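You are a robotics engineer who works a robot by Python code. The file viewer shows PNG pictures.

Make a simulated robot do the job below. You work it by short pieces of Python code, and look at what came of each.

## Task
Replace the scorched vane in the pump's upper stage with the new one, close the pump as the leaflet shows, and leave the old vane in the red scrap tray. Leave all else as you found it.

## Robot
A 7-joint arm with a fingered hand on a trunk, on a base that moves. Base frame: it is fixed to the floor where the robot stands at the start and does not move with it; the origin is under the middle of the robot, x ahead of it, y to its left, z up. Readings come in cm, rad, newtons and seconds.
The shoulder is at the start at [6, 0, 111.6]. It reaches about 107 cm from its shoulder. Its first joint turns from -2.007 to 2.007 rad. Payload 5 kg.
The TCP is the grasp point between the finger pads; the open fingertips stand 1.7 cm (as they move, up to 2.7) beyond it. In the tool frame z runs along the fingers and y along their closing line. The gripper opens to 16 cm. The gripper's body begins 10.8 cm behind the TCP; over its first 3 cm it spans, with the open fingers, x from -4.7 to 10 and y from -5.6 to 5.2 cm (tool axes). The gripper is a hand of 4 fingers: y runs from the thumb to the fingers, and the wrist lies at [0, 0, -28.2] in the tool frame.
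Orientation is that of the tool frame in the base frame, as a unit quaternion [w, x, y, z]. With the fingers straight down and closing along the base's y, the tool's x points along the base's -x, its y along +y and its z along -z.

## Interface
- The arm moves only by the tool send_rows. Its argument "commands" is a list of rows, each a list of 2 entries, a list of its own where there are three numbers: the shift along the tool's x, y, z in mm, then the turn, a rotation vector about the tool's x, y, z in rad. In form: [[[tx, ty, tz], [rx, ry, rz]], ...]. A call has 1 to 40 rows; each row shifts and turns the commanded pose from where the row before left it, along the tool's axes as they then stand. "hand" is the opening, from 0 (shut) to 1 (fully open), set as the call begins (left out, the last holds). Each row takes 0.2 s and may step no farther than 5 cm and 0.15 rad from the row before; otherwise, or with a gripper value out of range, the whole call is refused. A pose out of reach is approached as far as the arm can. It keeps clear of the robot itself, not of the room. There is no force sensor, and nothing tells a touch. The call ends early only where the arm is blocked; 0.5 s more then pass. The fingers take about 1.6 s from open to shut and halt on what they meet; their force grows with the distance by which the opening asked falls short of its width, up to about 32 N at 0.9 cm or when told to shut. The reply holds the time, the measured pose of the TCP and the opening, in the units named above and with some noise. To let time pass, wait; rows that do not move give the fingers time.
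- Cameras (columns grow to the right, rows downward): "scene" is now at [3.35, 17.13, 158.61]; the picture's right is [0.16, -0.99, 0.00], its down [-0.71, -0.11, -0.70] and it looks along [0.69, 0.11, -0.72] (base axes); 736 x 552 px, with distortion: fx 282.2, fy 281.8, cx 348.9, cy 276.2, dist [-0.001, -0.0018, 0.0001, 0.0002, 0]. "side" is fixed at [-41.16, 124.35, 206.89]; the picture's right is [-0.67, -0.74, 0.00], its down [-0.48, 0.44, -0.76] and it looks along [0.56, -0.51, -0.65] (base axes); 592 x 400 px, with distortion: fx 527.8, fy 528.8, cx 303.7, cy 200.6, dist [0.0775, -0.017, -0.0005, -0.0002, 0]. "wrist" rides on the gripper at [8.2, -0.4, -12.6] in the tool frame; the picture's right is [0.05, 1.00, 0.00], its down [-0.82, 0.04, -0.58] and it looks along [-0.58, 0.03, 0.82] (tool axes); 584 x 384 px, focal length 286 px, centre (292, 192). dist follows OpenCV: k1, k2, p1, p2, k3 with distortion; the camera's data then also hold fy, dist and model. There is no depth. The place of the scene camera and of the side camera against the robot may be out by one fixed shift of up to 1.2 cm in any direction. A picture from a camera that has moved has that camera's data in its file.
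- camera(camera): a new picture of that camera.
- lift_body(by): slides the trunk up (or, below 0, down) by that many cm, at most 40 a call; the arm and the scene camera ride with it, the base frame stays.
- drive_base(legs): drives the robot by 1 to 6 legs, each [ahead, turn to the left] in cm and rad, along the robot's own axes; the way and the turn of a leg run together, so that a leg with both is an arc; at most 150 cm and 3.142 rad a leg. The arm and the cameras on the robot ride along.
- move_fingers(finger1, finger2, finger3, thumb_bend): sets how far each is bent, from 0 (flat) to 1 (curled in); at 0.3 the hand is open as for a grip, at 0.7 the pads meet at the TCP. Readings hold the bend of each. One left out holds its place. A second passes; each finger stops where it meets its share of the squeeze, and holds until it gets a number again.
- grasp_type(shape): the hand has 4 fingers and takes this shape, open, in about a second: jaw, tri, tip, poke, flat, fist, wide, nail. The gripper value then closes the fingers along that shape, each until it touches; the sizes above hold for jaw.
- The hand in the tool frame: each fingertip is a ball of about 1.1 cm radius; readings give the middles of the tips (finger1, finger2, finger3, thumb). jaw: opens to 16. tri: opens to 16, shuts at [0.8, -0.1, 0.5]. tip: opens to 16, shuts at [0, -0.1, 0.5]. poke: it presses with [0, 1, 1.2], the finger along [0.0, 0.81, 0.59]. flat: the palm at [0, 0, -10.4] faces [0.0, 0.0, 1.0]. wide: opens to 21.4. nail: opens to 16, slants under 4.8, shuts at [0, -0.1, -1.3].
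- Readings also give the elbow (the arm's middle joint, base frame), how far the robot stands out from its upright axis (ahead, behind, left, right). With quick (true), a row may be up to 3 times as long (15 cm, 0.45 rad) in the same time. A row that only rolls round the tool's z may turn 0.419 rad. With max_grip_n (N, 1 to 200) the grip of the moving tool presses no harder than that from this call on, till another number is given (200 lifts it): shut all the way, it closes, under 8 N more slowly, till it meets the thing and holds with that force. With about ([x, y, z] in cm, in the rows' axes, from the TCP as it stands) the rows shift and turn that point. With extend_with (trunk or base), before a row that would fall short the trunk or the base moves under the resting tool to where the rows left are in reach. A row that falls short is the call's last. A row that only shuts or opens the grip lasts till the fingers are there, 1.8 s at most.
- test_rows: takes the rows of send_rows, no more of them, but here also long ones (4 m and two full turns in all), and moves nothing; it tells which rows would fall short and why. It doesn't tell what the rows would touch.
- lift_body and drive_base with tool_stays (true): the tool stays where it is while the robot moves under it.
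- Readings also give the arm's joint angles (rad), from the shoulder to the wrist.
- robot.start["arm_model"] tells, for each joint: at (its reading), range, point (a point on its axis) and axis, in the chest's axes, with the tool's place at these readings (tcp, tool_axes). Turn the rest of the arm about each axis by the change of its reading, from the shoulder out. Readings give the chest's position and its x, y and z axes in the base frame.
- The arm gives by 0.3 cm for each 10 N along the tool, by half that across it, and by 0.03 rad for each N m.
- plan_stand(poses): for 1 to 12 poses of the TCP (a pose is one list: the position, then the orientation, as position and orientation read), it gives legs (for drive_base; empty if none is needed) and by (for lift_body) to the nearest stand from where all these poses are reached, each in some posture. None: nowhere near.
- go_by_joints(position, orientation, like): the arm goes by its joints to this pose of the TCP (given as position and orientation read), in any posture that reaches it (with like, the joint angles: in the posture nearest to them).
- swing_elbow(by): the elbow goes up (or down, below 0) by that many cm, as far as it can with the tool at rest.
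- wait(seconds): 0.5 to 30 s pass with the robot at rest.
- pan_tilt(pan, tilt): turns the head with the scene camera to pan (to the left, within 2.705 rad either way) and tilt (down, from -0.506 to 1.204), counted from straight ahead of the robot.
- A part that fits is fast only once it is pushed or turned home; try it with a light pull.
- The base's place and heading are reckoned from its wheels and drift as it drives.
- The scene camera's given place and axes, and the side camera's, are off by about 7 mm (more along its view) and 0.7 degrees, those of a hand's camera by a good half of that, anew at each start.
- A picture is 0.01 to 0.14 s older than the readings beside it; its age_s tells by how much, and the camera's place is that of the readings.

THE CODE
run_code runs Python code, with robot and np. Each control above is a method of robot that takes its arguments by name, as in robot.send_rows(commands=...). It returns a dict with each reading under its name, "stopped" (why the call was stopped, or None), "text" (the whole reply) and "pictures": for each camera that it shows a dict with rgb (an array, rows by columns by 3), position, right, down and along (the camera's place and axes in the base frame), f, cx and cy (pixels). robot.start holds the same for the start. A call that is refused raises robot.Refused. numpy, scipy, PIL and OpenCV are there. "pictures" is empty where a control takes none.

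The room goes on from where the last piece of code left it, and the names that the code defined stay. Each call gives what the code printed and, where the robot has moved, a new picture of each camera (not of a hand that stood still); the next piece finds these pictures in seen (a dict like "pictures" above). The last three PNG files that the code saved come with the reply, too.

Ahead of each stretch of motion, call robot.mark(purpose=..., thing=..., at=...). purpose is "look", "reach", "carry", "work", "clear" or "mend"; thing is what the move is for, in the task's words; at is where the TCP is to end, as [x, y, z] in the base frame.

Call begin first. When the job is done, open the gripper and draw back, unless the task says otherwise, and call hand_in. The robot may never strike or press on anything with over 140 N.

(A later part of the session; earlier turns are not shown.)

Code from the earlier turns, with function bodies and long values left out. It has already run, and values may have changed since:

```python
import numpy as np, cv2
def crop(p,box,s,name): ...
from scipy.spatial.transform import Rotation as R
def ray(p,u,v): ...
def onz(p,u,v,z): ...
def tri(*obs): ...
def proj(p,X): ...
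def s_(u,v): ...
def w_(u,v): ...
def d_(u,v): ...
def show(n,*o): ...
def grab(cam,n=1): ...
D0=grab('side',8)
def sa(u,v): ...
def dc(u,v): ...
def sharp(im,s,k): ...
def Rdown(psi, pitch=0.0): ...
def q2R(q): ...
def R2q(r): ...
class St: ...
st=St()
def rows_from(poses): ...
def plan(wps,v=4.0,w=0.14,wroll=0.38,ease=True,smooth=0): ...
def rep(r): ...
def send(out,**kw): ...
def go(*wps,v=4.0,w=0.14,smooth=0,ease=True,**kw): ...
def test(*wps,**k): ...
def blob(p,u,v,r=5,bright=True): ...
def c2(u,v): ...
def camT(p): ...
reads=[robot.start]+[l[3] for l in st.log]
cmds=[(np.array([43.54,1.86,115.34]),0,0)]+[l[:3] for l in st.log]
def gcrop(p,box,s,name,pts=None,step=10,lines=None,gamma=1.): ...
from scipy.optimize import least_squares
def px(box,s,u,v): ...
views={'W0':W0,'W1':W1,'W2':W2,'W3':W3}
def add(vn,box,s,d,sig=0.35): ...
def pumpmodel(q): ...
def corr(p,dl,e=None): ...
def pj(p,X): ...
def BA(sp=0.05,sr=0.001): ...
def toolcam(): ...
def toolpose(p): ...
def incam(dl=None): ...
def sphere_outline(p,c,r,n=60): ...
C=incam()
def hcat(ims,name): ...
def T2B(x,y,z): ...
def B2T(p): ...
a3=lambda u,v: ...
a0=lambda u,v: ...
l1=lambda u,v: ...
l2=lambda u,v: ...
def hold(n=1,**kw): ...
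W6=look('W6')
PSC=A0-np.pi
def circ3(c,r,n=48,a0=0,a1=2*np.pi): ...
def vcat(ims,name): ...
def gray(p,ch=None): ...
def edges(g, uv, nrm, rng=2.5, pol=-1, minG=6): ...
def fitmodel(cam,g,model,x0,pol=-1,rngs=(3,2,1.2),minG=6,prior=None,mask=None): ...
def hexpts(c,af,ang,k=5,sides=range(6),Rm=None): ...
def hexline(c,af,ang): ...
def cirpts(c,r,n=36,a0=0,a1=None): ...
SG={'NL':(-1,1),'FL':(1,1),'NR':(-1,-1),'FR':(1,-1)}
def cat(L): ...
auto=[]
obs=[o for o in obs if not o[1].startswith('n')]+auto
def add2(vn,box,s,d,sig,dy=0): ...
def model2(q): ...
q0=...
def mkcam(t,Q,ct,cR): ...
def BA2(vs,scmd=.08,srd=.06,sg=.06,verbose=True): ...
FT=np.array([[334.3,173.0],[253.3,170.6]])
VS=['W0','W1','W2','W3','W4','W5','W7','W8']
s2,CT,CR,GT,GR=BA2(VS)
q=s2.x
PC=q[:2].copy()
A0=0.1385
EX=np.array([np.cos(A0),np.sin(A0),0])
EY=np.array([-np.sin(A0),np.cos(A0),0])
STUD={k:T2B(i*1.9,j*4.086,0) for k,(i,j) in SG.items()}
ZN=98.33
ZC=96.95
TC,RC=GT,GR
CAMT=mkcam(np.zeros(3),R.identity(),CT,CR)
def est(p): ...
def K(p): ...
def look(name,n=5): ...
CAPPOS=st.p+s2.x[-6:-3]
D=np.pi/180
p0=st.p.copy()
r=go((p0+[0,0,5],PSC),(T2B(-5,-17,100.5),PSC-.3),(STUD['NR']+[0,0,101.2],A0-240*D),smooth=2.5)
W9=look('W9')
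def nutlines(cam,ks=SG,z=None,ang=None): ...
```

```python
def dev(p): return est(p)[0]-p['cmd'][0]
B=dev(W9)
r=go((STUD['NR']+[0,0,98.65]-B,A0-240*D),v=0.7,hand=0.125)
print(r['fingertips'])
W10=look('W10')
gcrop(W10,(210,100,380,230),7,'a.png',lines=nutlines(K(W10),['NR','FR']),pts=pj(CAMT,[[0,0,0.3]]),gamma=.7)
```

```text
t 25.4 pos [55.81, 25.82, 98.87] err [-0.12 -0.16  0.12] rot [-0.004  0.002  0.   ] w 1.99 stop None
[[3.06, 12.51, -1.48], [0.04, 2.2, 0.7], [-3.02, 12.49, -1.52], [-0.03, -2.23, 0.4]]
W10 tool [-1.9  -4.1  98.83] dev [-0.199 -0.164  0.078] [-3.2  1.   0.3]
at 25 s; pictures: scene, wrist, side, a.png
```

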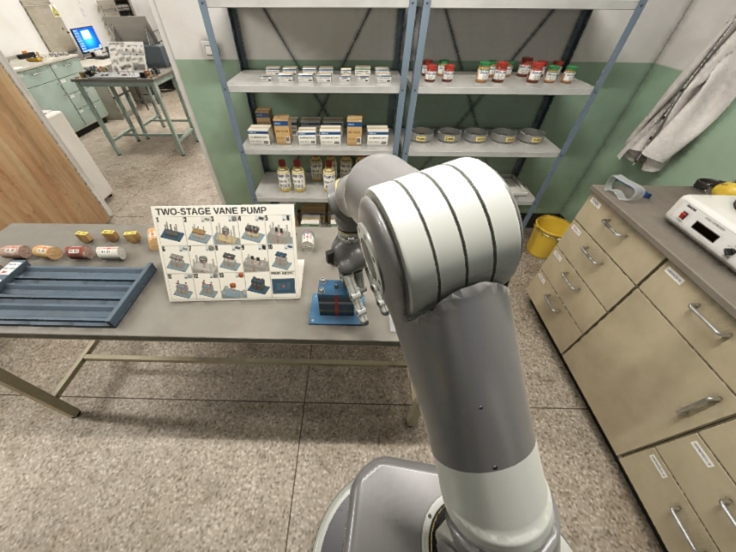

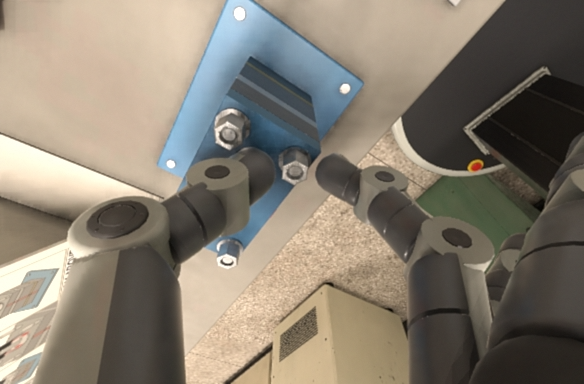

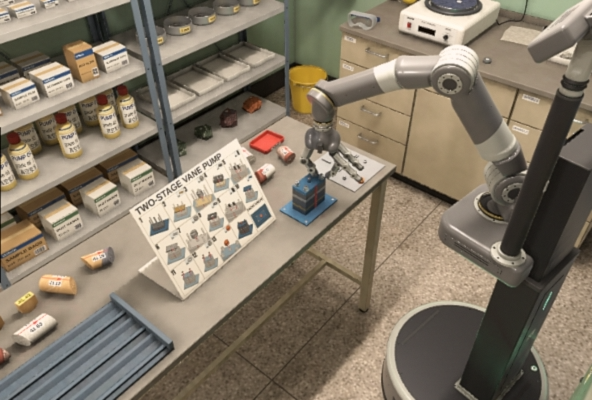

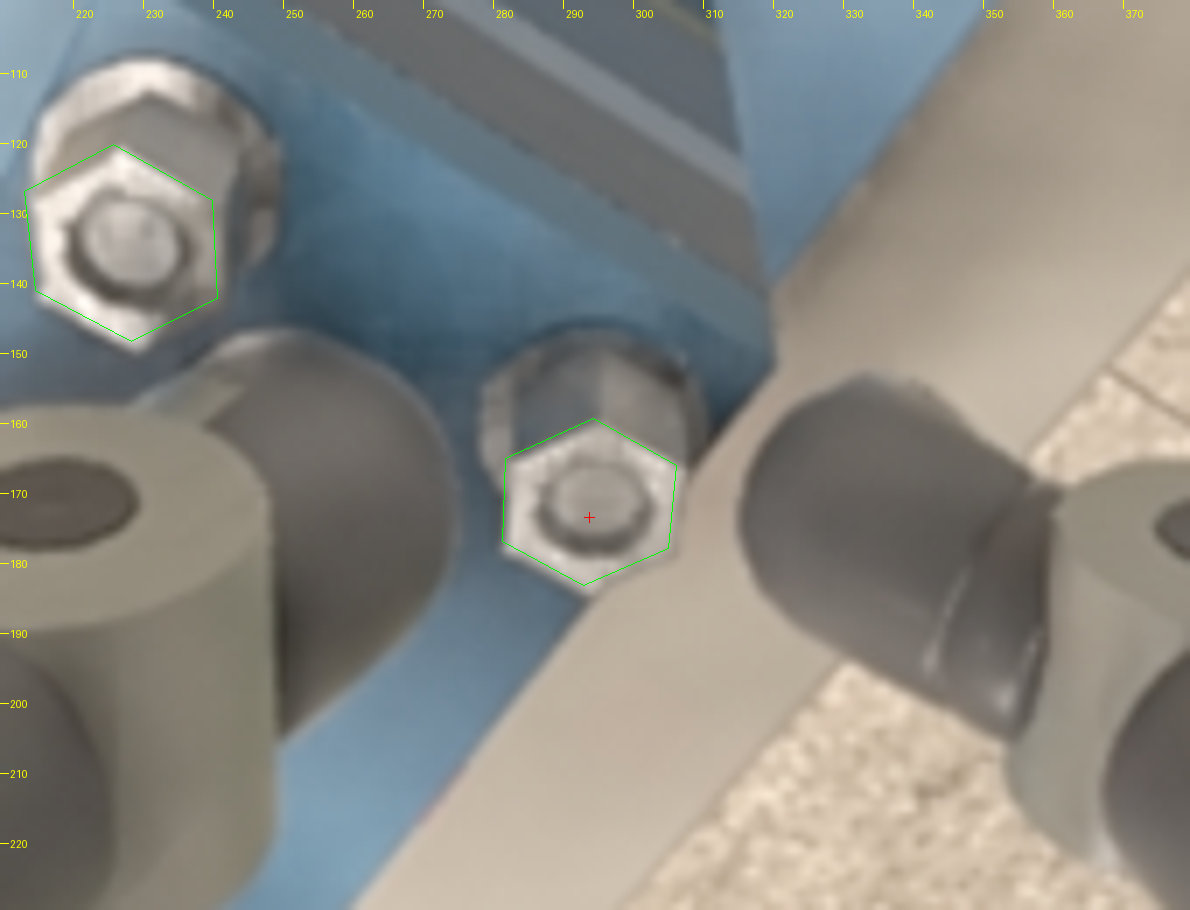

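```python
r=go((st.p+[0,0,-0.22],st.psi))
r=hold(1,hand=0,max_grip_n=20); print(r['fingertips'])
W11=look('W11')
robot.mark(purpose='work',thing='near right nut',at=list(STUD['NR']+[0,0,98.7]))
r=go((st.p,st.psi+120*D)); print(r['fingertips'],r['joint angles'])
W12=look('W12')
hcat([gcrop(w,(235,120,355,215),6,None,lines=nutlines(K(w),['NR']),pts=pj(CAMT,[[0,0,0.3]]),gamma=.7) for w in (W11,W12)],'a.png')
```

```text
t 25.9 pos [55.83, 25.98, 98.77] err [-0.1   0.    0.24] rot [-0.002  0.001  0.   ] w 1.94 stop None
t 27.0 pos [55.81, 25.96, 98.77] err [-0.12 -0.02  0.24] rot [-0.002  0.001  0.   ] w 0.51 stop None
[[3.0, 12.37, -1.41], [0.0, 1.27, 0.5], [-3.09, 12.44, -1.4], [-0.03, -1.29, 0.42]]
W11 tool [-1.85 -4.   98.69] dev [-0.163 -0.06   0.161] [-1.4  0.9 -0.2]
t 28.8 pos [55.7, 25.9, 98.78] err [-0.23 -0.08  0.25] rot [-0.003  0.001  0.001] w 0.46 stop None
[[2.99, 10.16, 0.22], [-0.03, 1.15, 0.52], [-2.98, 9.69, 0.43], [0.05, -1.14, 0.28]] [-0.469, 0.463, 0.014, 1.67, -0.337, 1.187, 0.546]
W12 tool [-1.87 -4.05 98.69] dev [-0.172 -0.107  0.165] [-2.6  0.4  0.9]
at 29 s; pictures: scene, wrist, side, a.png
```

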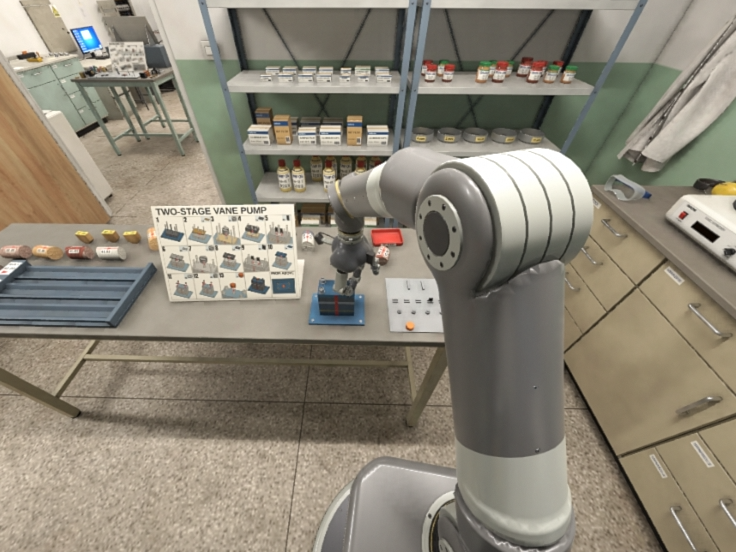

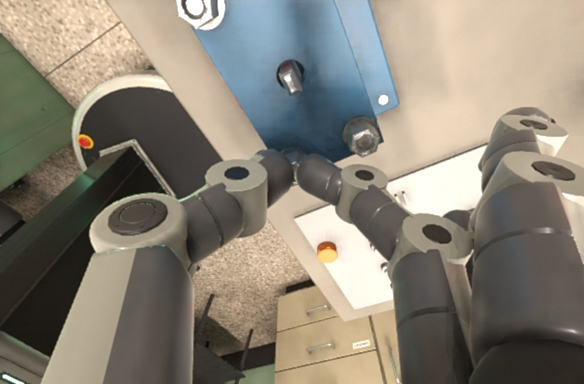

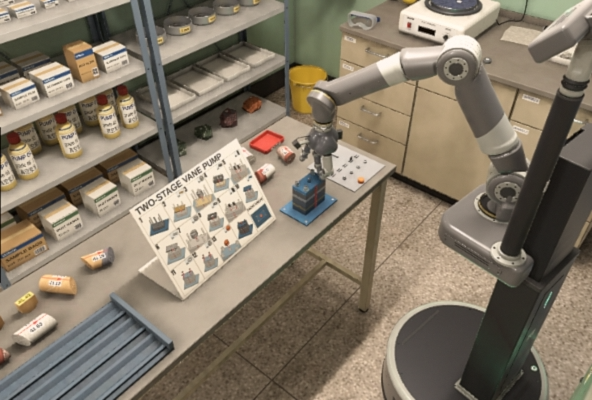

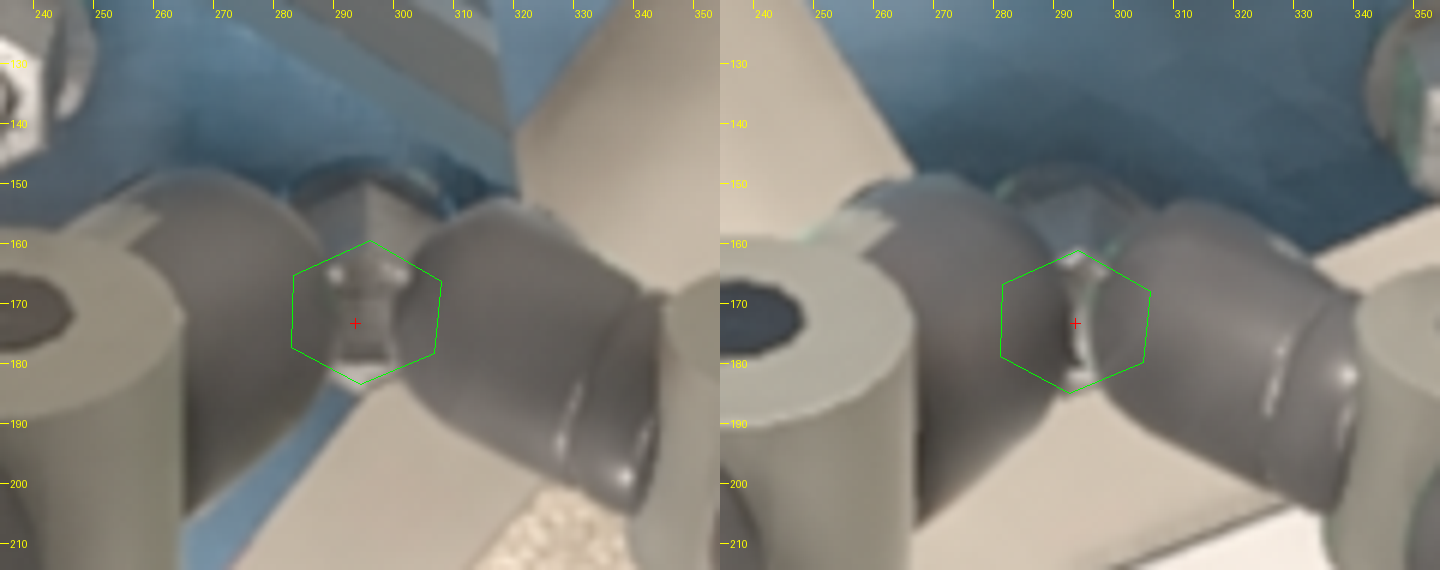

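```python
r=send(plan([(st.p,st.psi+30*D)],ease=False),hand=0,max_grip_n=8); print(r['text'])
W13=look('W13')
hcat([gcrop(w,(255,135,335,200),9,None,pts=pj(CAMT,[[0,0,0.3]]),gamma=.6) for w in (W12,W13)],'a.png')
D13=grab('side',6); S13=grab('scene',6)
hcat([gcrop(D13,(290,145,350,205),11,None),gcrop(S13,(315,255,375,315),11,None)],'b.png')
```

```text
t 29.7 pos [55.76, 25.83, 98.81] err [-0.17 -0.15  0.28] rot [-0.004 -0.002  0.002] w 0.47 stop None
t: 29.7
position: [55.76, 25.83, 98.81]
orientation: [0.002, 0.656, 0.755, -0.001]
gripper_width: 0.47
shape: tip
bend: [0.19, 0.7, 0.27, 0.69]
fingertips: [[2.99, 10.16, 0.22], [-0.03, 1.15, 0.52], [-2.98, 9.27, 0.52], [0.01, -1.32, 0.38]]
joint angles: [-0.391, 0.466, 0.115, 1.669, -0.391, 1.189, 0.065]
elbow: [24.85, 8.24, 144.26]
joints allow a turn about the tool's z of: [4.712, -3.491]
trunk travel left (down, up): [-72.5, 26.5]
robot x, y, heading: [-0.03, 0.14, 0.001]
stands out: [67.1, 30.2, 36.6, 34.5]
chest position: [0.01, -0.03, 111.61]
chest axes: [[1.0, 0.0, 0.0003], [0.0, 1.0, 0.0], [-0.0003, 0.0, 1.0]]
head pan, tilt: [0.155, 0.801]
W13 tool [-1.85 -4.12 98.74] dev [-0.143 -0.177  0.211] [-4.4 -1.2  0.7]
at 30 s; pictures: scene, wrist, side, a.png, b.png
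```

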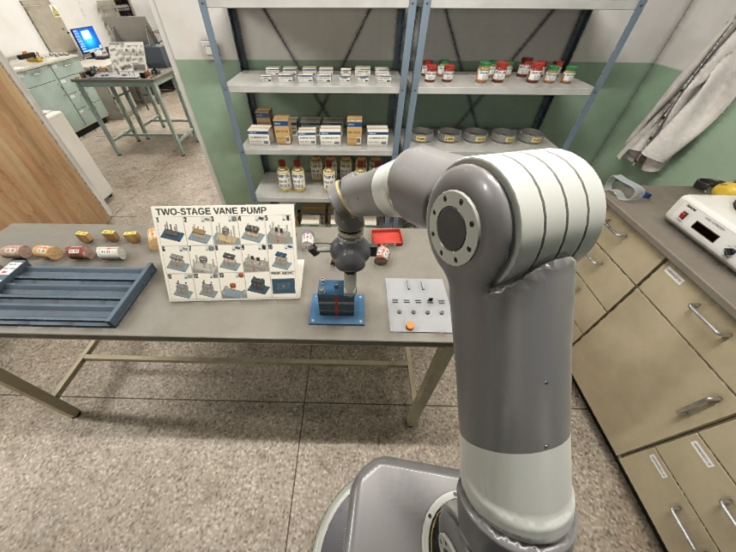

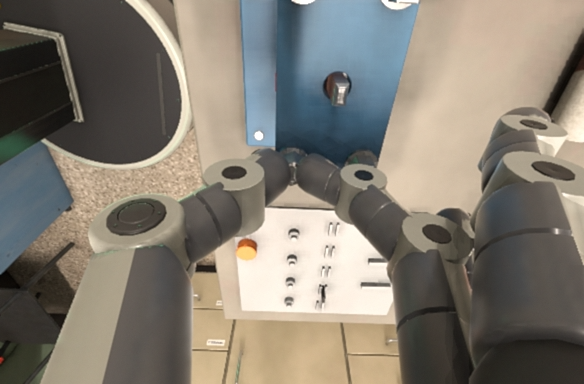

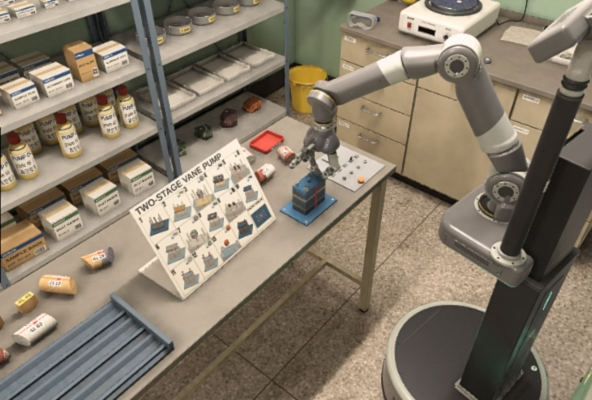

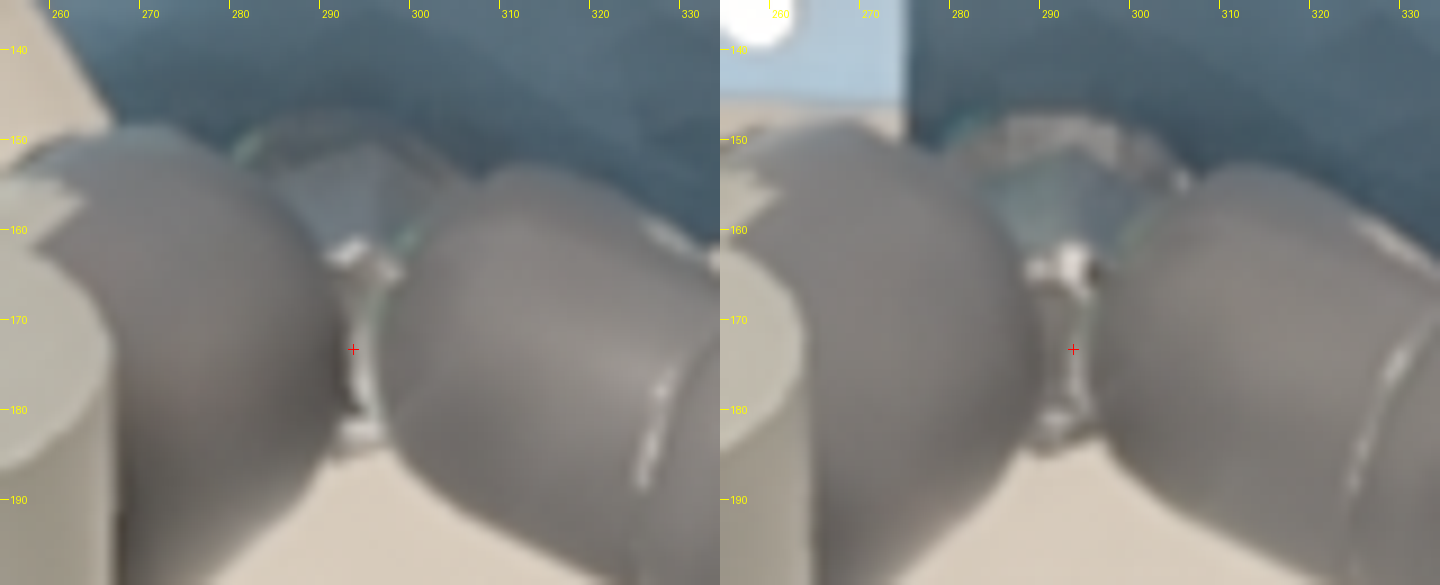

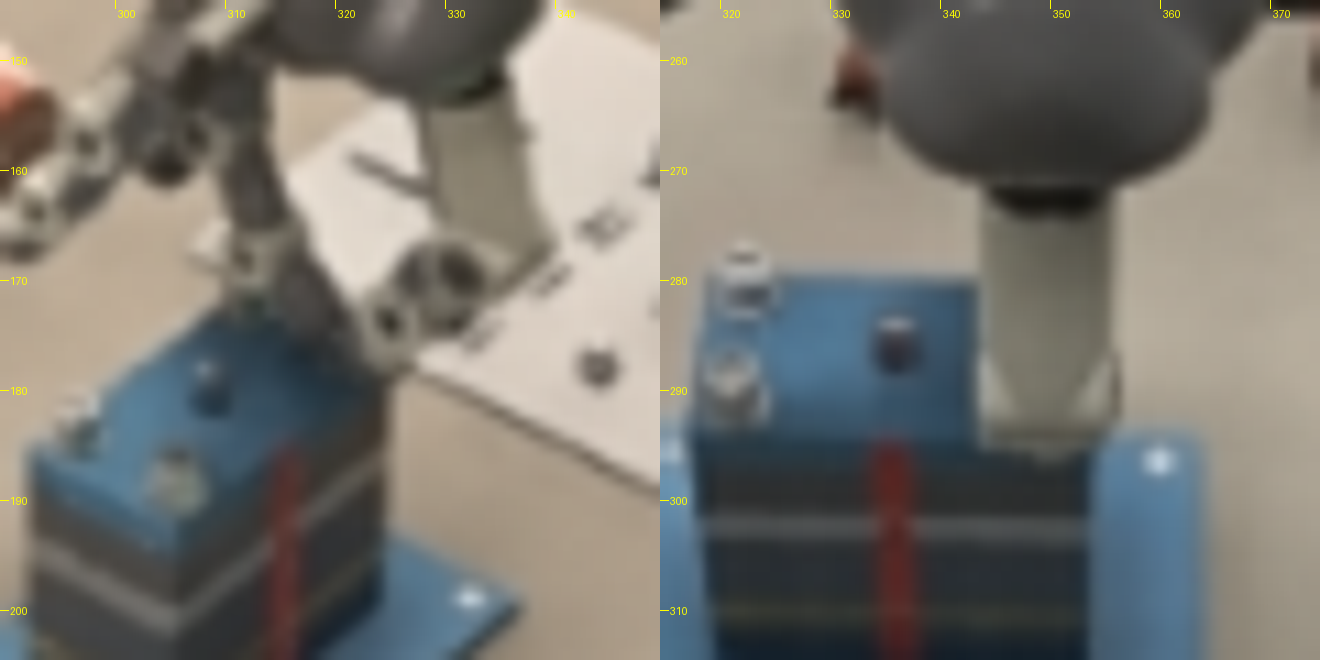

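```python
r=go((st.p,A0+60*D)); print(r['fingertips'],r['joint angles'])
W14=look('W14')
r=hold(1,hand=0.135); print(r['fingertips'])
W15=look('W15')
hcat([gcrop(w,(235,120,355,215),6,None,lines=nutlines(K(w),['NR']),pts=pj(CAMT,[[0,0,0.3]]),gamma=.7) for w in (W14,W15)],'a.png')
```

```text
t 31.9 pos [55.75, 25.86, 98.77] err [-0.18 -0.12  0.24] rot [0.    0.    0.005] w 0.44 stop None
[[2.99, 10.16, 0.22], [-0.01, 1.23, 0.61], [-3.1, 9.48, 0.38], [0.05, -1.32, 0.42]] [-0.017, 0.532, 0.613, 1.672, -0.686, 1.23, -2.36]
W14 tool [-1.85 -4.03 98.7 ] dev [-0.16  -0.089  0.168] [-0.3 -1.4  2.4]
t 33.3 pos [55.8, 25.97, 98.58] err [-0.13 -0.01  0.05] rot [-0.001 -0.003 -0.002] w 2.31 stop None
[[2.9, 12.35, -1.42], [0.02, 2.07, 0.62], [-2.96, 12.25, -1.2], [-0.01, -2.44, 0.48]]
W15 tool [-1.85 -3.95 98.59] dev [-0.162 -0.013  0.066] [-1.2 -2.4 -2.1]
at 33 s; pictures: scene, wrist, side, a.png
```

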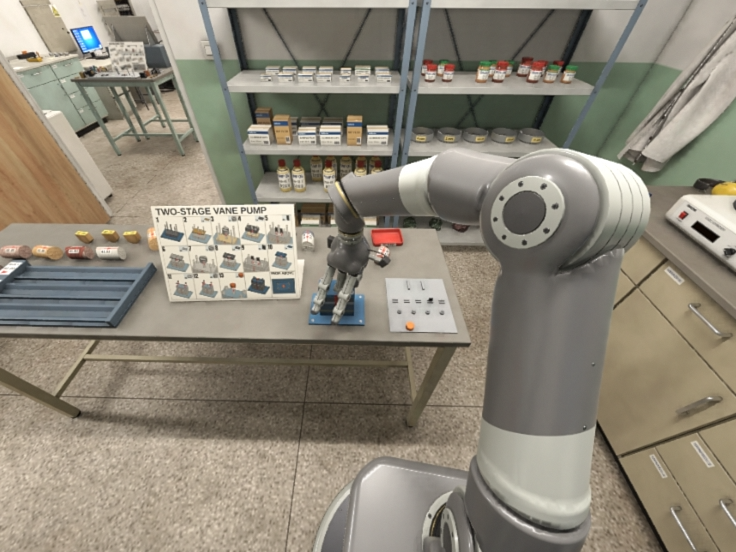

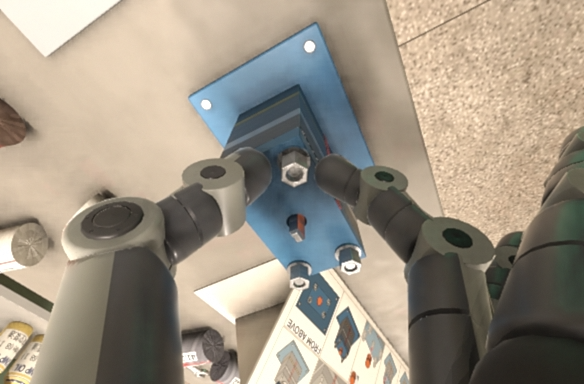

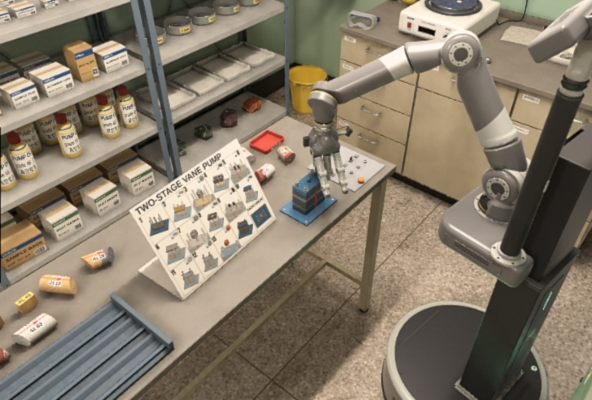

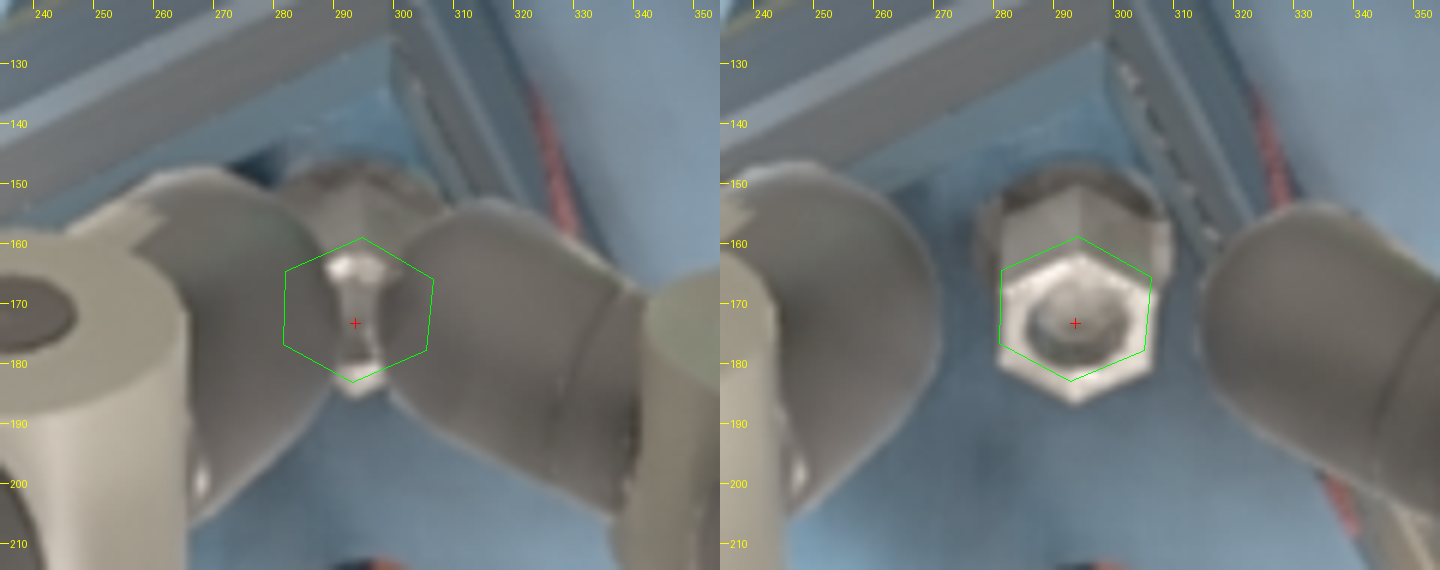

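```python
def linepts(a,b,out,n=10):
    a,b=np.array(a),np.array(b); s=np.linspace(.06,.94,n)[:,None]; P_=a+(b-a)*s; t=(b-a)/np.linalg.norm(b-a)
    return P_,P_+.01*t,P_+.01*np.array(out)
def rectpts(hx,hy,z,c=(0,0),n=(8,14),a=0.):
    ex=np.cos(a)*EX+np.sin(a)*EY; ey=-np.sin(a)*EX+np.cos(a)*EY; c=T2B(c[0],c[1],z)
    return cat([linepts(c+s*hx*ex-hy*ey,c+s*hx*ex+hy*ey,s*ex,n[1]) for s in(-1,1)]+[linepts(c+s*hy*ey-hx*ex,c+s*hy*ey+hx*ex,s*ey,n[0]) for s in(-1,1)])
def handmask(p):
    # True where the picture is not covered by the hand (capsules round the reported fingertips, generous)
    ft=np.array(p['rd']['fingertips']); m=np.zeros((384,584),np.uint8)
    f=pj(CAMT,ft[1])[0]; t=pj(CAMT,ft[3])[0]
    cv2.fillPoly(m,[np.int32([[f[0]-23,f[1]-8],[f[0]-10,f[1]-24],[f[0]+75,f[1]-14],[470,100],[584,95],[584,384],[f[0]+55,384],[f[0]+60,f[1]+85],[f[0]-20,f[1]+18]])],1)
    cv2.fillPoly(m,[np.int32([[t[0]+26,t[1]-8],[t[0]+10,t[1]-28],[t[0]-70,t[1]-18],[t[0]-190,t[1]+30],[0,384],[t[0]-50,384],[t[0]-55,t[1]+90],[t[0]+24,t[1]+20]])],1)
    return m
def maskfn(p,extra=None):
    m=handmask(p)
    def f(uv):
        u=np.round(uv[:,0]).astype(int);v=np.round(uv[:,1]).astype(int); ok=(u>3)&(u<580)&(v>3)&(v<380)
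        ok[ok]&=m[v[ok],u[ok]]==0; return ok
    return f
def camE(p,e):
    t,Q=est(p); return mkcam(t+e[:3],R.from_rotvec(e[3:6])*Q,CT,CR)
BOLT={k:T2B(i*4.79,j*7.273,87.105) for k,(i,j) in SG.items()}
def visible(cam,P_,ztop=ZC):
    # hidden by the pump's block?
    o=cam['position']; ok=np.ones(len(P_),bool)
    for s in np.linspace(0.01,0.6,60):
        X=P_+(o-P_)*s; d=X-np.r_[PC,0]; ok&=~((abs(d@EX)<2.866+.15)&(abs(d@EY)<5.255+.15)&(X[:,2]<ztop-.02))
    return ok
ims=[]
for w in (W9,W10,W15):
    cam=K(w); g=gray(w,[1,0,-1]); mf=maskfn(w)
    vis=visible(cam,rectpts(5.8,8.3,87.05)[0])
    x,i=fitmodel(cam,-g,lambda x:rectpts(x[0],x[1],x[2]),[5.8,8.3,87.05],mask=lambda uv:mf(uv)&vis,prior=[1,1,.02],rngs=(4,2,1.5)); print(x,i['n'],i['rms'])
    ims.append(gcrop(w,(150,0,400,300),2.2,None,pts=i['e'],step=0))
hcat(ims,'a.png')
```

```text
[ 5.96902633  8.49857321 87.04601422] 25 0.08918981447623184
[ 5.90007884  8.53737063 87.05750975] 25 0.0735269077182389
[ 5.95976481  8.4124135  87.03367641] 22 0.1091672668463903
at 33 s; pictures: a.png
```

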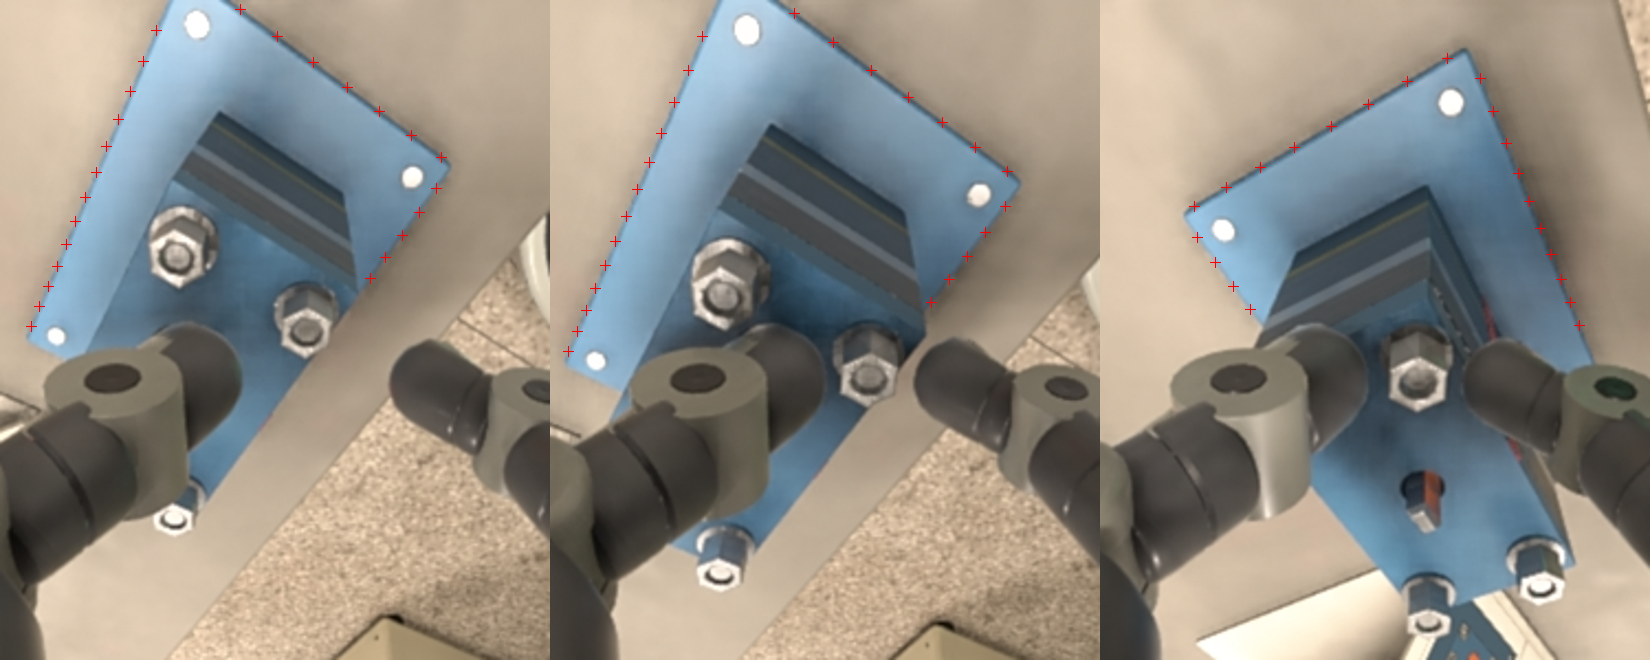

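```python
NUT={k:dict(z=ZN,a=A0+np.pi/2) for k in SG}   # nuts on their studs: top height, flat normal
def landmarks(p,cam,skip=()):
    mf=maskfn(p); g=gray(p); gr=p['f32'][...,0]; L=[]
    for k,X in BOLT.items():
        P_=cirpts(X,.55,12)[0]
        if not(mf(pj(cam,P_)).all() and visible(cam,P_).all()): continue
        x,i=fitmodel(cam,gr,lambda x:cirpts([x[0],x[1],X[2]],x[2],20),[X[0],X[1],.4],rngs=(3,1.5,1),prior=[.5,.5,.1])
        if i['n']>=16 and i['rms']<.3: L.append(('b'+k,X,pj(cam,[x[0],x[1],X[2]])[0],.3))
    for k,nu in NUT.items():
        if k in skip or nu is None: continue
        X=STUD[k]+[0,0,nu['z']]
        if not mf(pj(cam,hexline(X,1.35,nu['a']))).all(): continue
        best=None
        for d in ((0,0),(.07,0),(-.07,0),(0,.07),(0,-.07)):
            x,i=fitmodel(cam,g,lambda x:hexpts([x[0],x[1],X[2]],1.27,nu['a']),X[:2]+d,rngs=(2,1.3,1.),prior=[.3,.3])
            sc=i['n']-20*i['rms']
            if best is None or sc>best[0]: best=(sc,x,i)
        _,x,i=best
        if i['n']>=22 and i['rms']<.35: L.append(('n'+k,X,pj(cam,[x[0],x[1],X[2]])[0],.3))
    return L
def solve_pose(p,L,sp=.05,sr=.0013):
    f=lambda e:np.r_[np.concatenate([(pj(camE(p,e),X)[0]-uv)/s for _,X,uv,s in L]) if L else [],e[:3]/sp,e[3:]/sr]
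    s=least_squares(f,np.zeros(6),x_scale=[.05]*3+[.002]*3); return s.x,s.fun[:2*len(L)]
def locate(p,skip=(),extra=(),quiet=False):
    L=landmarks(p,K(p),skip)+list(extra); e,res=solve_pose(p,L)
    t,Q=est(p); p['t']=t+e[:3]; p['Q']=R.from_rotvec(e[3:])*Q; p['cam']=camE(p,e); p['L']=L
    if not quiet: print('  loc',[l[0] for l in L],'shift',e[:3].round(3),'res',np.abs(res).max().round(1) if L else None,'tool',B2T(p['t']),'dev',(p['t']-p['cmd'][0]).round(3))
    return p['cam']
def nutfit(p,k,z0,a0,free=False):
    cam=p['cam']; g=gray(p); mf=maskfn(p); best=None
    for dz in (-.15,0,.15):
      for da in (-.3,0,.3):
        x,i=fitmodel(cam,g,lambda x:hexpts(STUD[k]+[0,0,x[0]]+x[2]*cam['right'],1.27,x[1]),[z0+dz,a0+da,0],rngs=(2.5,1.5,1.),prior=[1,1,.1])
        sc=i['n']-20*i['rms']
        if best is None or sc>best[0]: best=(sc,x,i)
    _,x,i=best; a=(x[1]-a0+np.pi/6)%(np.pi/3)-np.pi/6
    print('  nut',k,'top',x[0].round(3),'rise',(x[0]-ZN).round(3),'angle off',round(a/D,1),'side',x[2].round(3),i['n'],round(i['rms'],2)); return x[0],a0+a
locate(W9,['NR']); nutfit(W9,'NR',ZN,A0+np.pi/2)
locate(W10,['NR']); nutfit(W10,'NR',ZN,A0+np.pi/2)
locate(W15,['NR']); z,a=nutfit(W15,'NR',ZN+.25,A0+np.pi/2)
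gcrop(W15,(260,135,330,200),14,'a.png',lines=nutlines(W15['cam'],['NR'],z,a))
```

```text
loc ['bNR', 'nNL', 'nFR'] shift [-0.013 -0.018 -0.003] res 1.1 tool [ -2.13  -4.22 101.1 ] dev [-0.212 -0.169 -0.102]
  nut NR top 98.317 rise -0.013 angle off 0.4 side -0.017 29 0.13
  loc ['bNR', 'bFR', 'nNL'] shift [ 0.03   0.032 -0.051] res 0.6 tool [-1.87 -4.07 98.78] dev [-0.169 -0.133  0.027]
  nut NR top 98.373 rise 0.043 angle off 0.2 side -0.003 28 0.14
  loc ['bNR', 'bFR', 'nNL', 'nFL'] shift [ 0.006 -0.079 -0.017] res 0.7 tool [-1.85 -4.03 98.58] dev [-0.156 -0.092  0.049]
  nut NR top 98.492 rise 0.162 angle off 0.4 side -0.008 30 0.08
at 33 s; pictures: a.png
```

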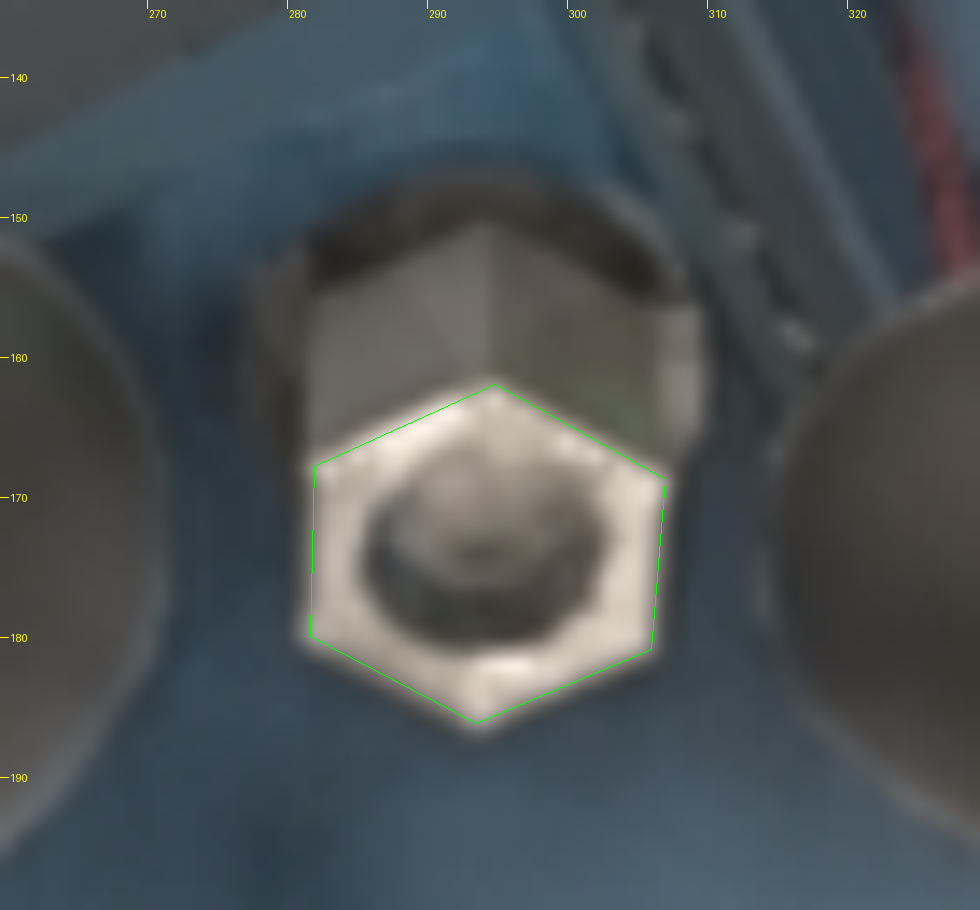

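```python
def rollrows(p,a0,a1,step=0.41):
    L=abs(a1-a0)/step
    if L<=2.2: wt=np.ones(max(1,int(np.ceil(L))))
    else:
        wt=np.array([.5,.5])
        while wt.sum()<L: wt=np.insert(wt,1,1.)
    s=np.cumsum(wt)/wt.sum()
    return np.array([np.r_[p,a0+(a1-a0)*k,0] for k in s])
def here(): return np.r_[st.p,st.psi,st.pitch][None]
def windback(p1,a1,lift=1.0,hand=0.125,first_open=True):
    p0,a0=st.p.copy(),st.psi; sg=np.sign(a1-a0); top=np.r_[p1[:2],max(p0[2],p1[2])+lift]
    o=[here()] if first_open else []
    o+=[np.array([np.r_[p0+[0,0,(top[2]-p0[2])*.5],a0,0],np.r_[top,a0+sg*.14,0]])]
    n=int(np.ceil((abs(a1-a0)-.28)/.41)); o+=[np.array([np.r_[top,a0+sg*.14+(a1-a0-sg*.28)*k/n,0] for k in range(1,n+1)])]
    o+=[np.array([np.r_[(top+p1)/2,a1,0],np.r_[p1,a1,0]])]
    return send(np.vstack(o),hand=hand)
def stroke(a1,N=6):
    return send(np.vstack([here(),rollrows(st.p,st.psi,a1)]),hand=0,max_grip_n=N)
NUT['NR']=dict(z=z,a=a)
B=np.array([-.16,-.11,0.05])
r=windback(STUD['NR']+[0,0,98.6]-B,A0-240*D,first_open=False)
W16=look('W16'); locate(W16,['NR']); nutfit(W16,'NR',z,a)
r=hold(1,hand=0,max_grip_n=6); print(r['fingertips'])
W17=look('W17')
hcat([gcrop(w,(235,120,355,215),6,None,pts=pj(CAMT,[[0,0,0.3]]),gamma=.7) for w in (W16,W17)],'a.png')
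```

```text
t 37.3 pos [55.91, 25.82, 98.67] err [ 0.02 -0.12  0.12] rot [ 0.004  0.    -0.001] w 1.86 stop None
W16 tool [-1.76 -4.1  98.64] dev [-0.017 -0.103  0.086] [ 3.7  0.2 -0.4]
  loc ['bNR', 'bFR', 'nNL'] shift [-0.037  0.027 -0.002] res 0.7 tool [-1.79 -4.07 98.63] dev [-0.054 -0.076  0.085]
  nut NR top 98.448 rise 0.118 angle off 1.4 side -0.015 30 0.17
t 38.2 pos [55.86, 25.92, 98.73] err [-0.03 -0.02  0.18] rot [0.003 0.001 0.   ] w 0.64 stop None
[[2.9, 12.35, -1.42], [0.0, 1.72, 0.69], [-2.99, 12.19, -1.17], [0.01, -1.42, 0.36]]
W17 tool [-1.78 -4.04 98.64] dev [-0.044 -0.044  0.09 ] [3.2 0.4 0.2]
at 39 s; pictures: scene, wrist, side, a.png
```

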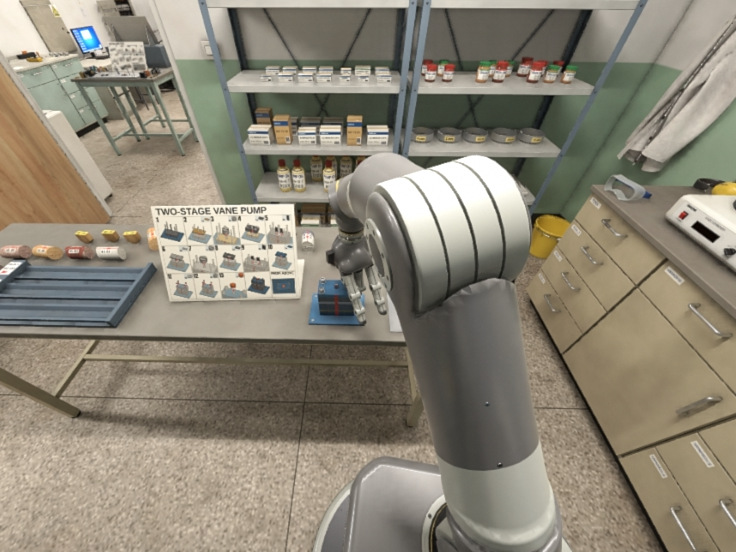

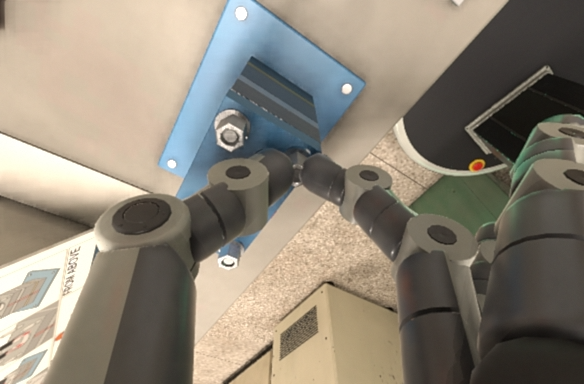

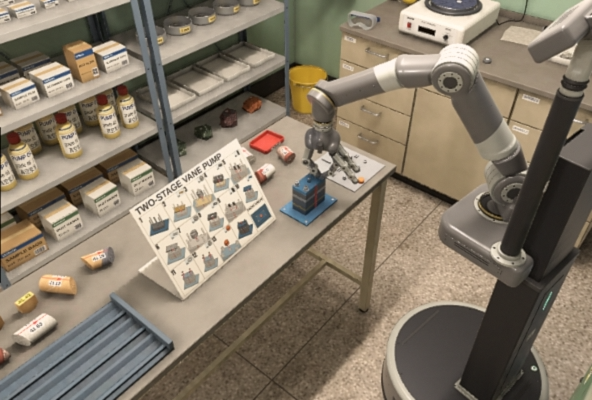

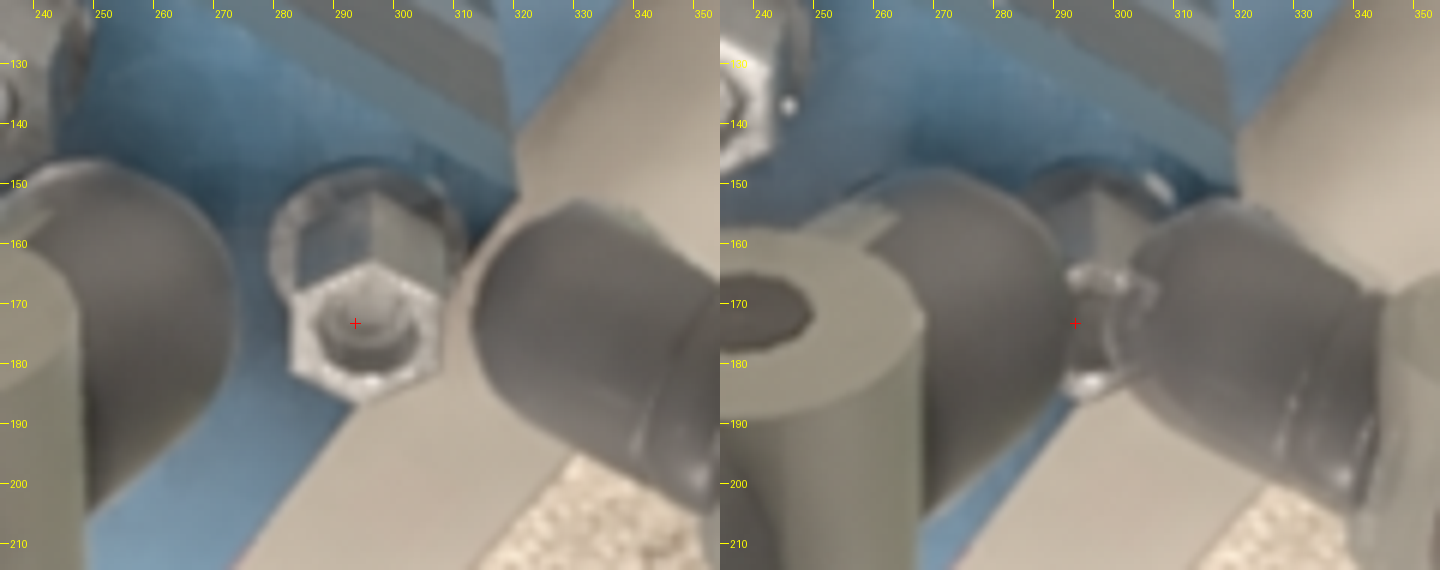

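```python
W18=look('W18',10)
r=robot.test_rows(commands=[[[0,0,0],[0,0,0]]]); print(r['text'])
hcat([gcrop(w,(258,138,338,198),9,None,pts=pj(CAMT,[[0,0,0.3]]),gamma=.55) for w in (W16,W18)],'a.png')
D18=grab('side',8); S18=grab('scene',8)
hcat([gcrop(D18,(290,145,350,205),11,None),gcrop(S18,(315,255,375,315),11,None)],'b.png')
```

```text
W18 tool [-1.77 -4.04 98.63] dev [-0.04  -0.042  0.082] [3.  0.6 0.2]
every row is in reach
fingertips at the last pose, as now bent (base frame): [[48.8, 16.6, 99.1], [54.8, 25.1, 98.0], [45.0, 21.2, 99.2], [56.8, 26.6, 98.2]]
at 39 s; pictures: scene, wrist, side, a.png, b.png
```

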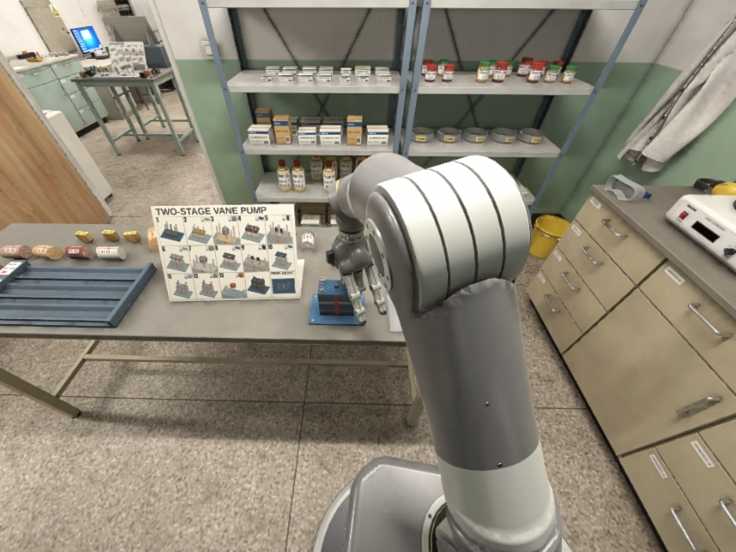

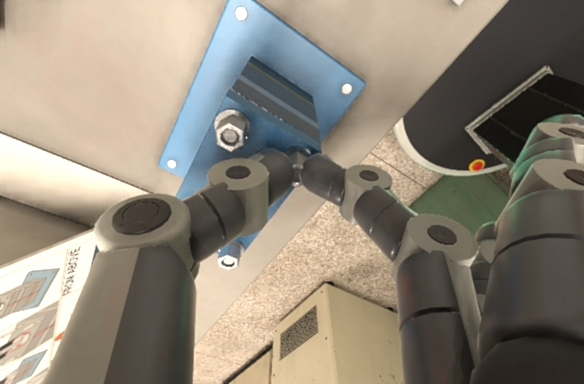

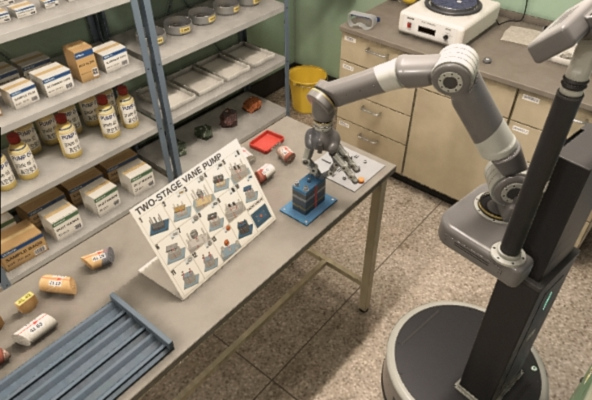

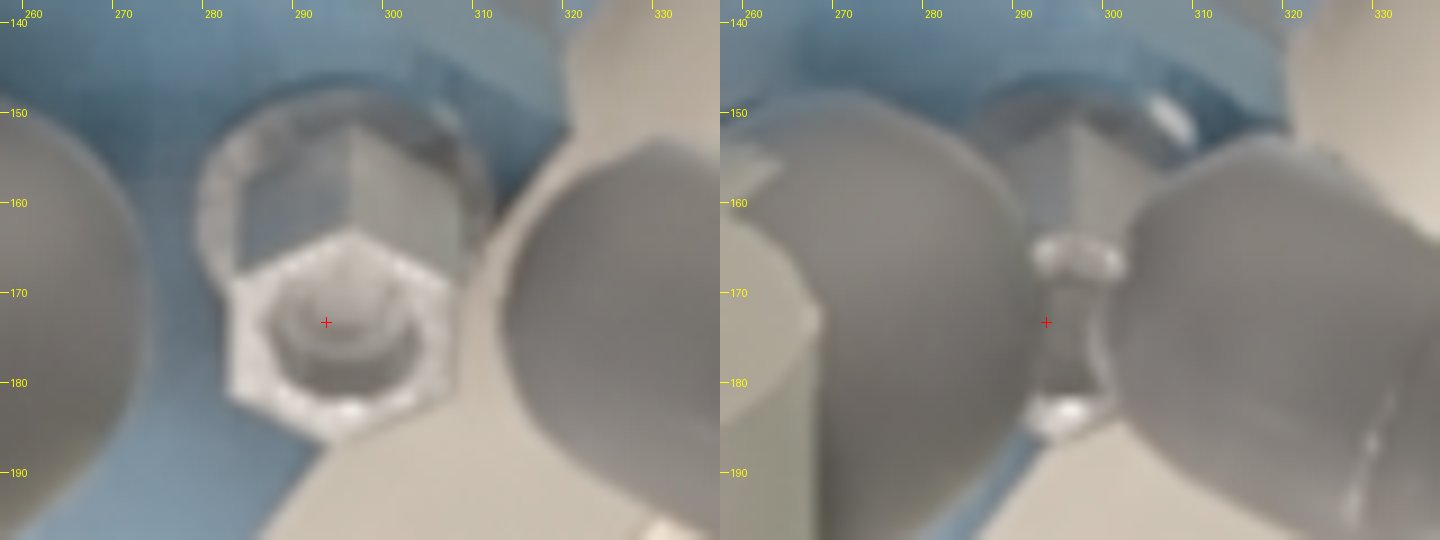

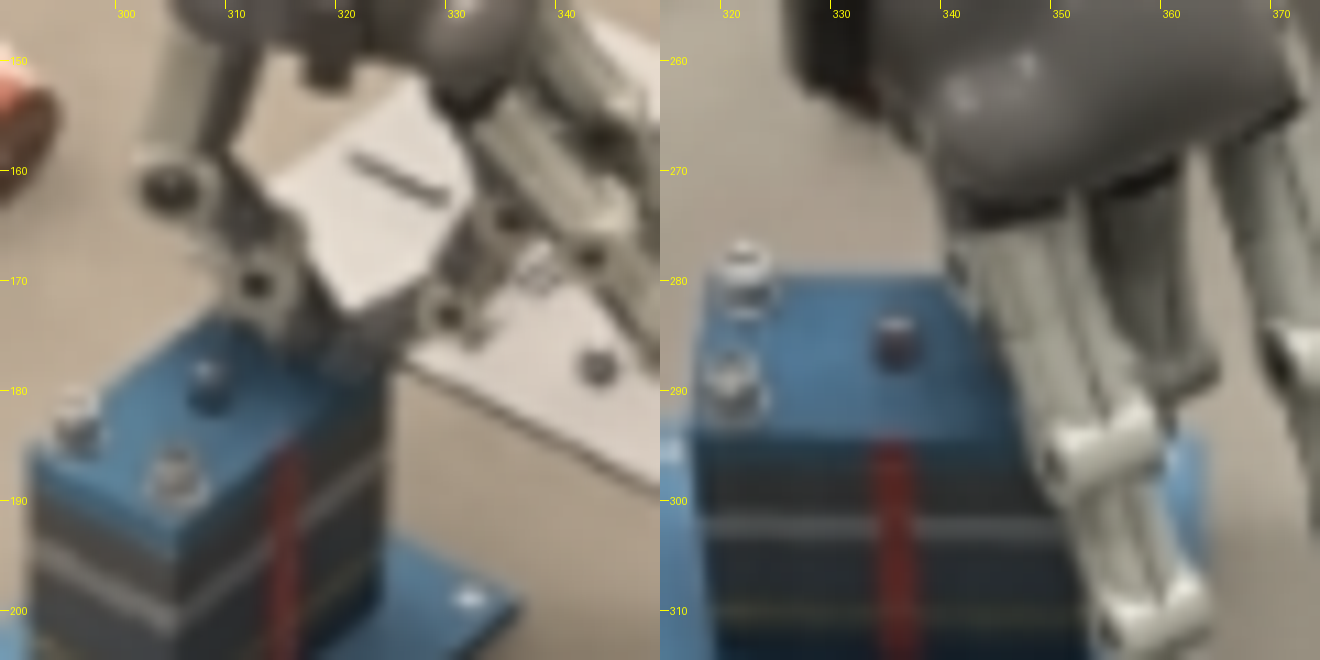

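```python
# side camera image offset from the bolts and nuts
X=[BOLT['NR'],BOLT['NL'],BOLT['FL']]; uv=np.array([d_(782,634)[1:],d_(570,811)[1:],d_(394,712)[1:]])
off=(uv-proj(D0,X)); print(off); off=off.mean(0)
pd=lambda X:proj(D0,X)+off
def dsph(c,r):
    th=np.linspace(0,6.29,40); return pd(np.array(c)+r*(np.outer(np.cos(th),D0['right'])+np.outer(np.sin(th),D0['down'])))
L=[dsph([54.8,25.1,98.0],1.),dsph([56.8,26.6,98.2],1.15)]+[pd(hexline(STUD[k]+[0,0,ZN],1.3,A0+np.pi/2)) for k in ('NL','FL')]
L+=[pd([T2B(i*2.866,j*5.255,ZC) for i,j in[(-1,-1),(-1,1),(1,1),(1,-1),(-1,-1)]])]
Dq=dict(D18); Dq['f32']=sharp(D18['f32'],.9,1.).astype(np.float32)
hcat([gcrop(Dq,(290,155,340,200),14,None,gamma=.6),gcrop(Dq,(290,155,340,200),14,None,lines=L,gamma=.6)],'a.png')
```

```text
[[-6.46837767 -3.70348852]
 [-6.48965913 -3.68998797]
 [-6.62283738 -3.6480171 ]]
at 39 s; pictures: a.png
```

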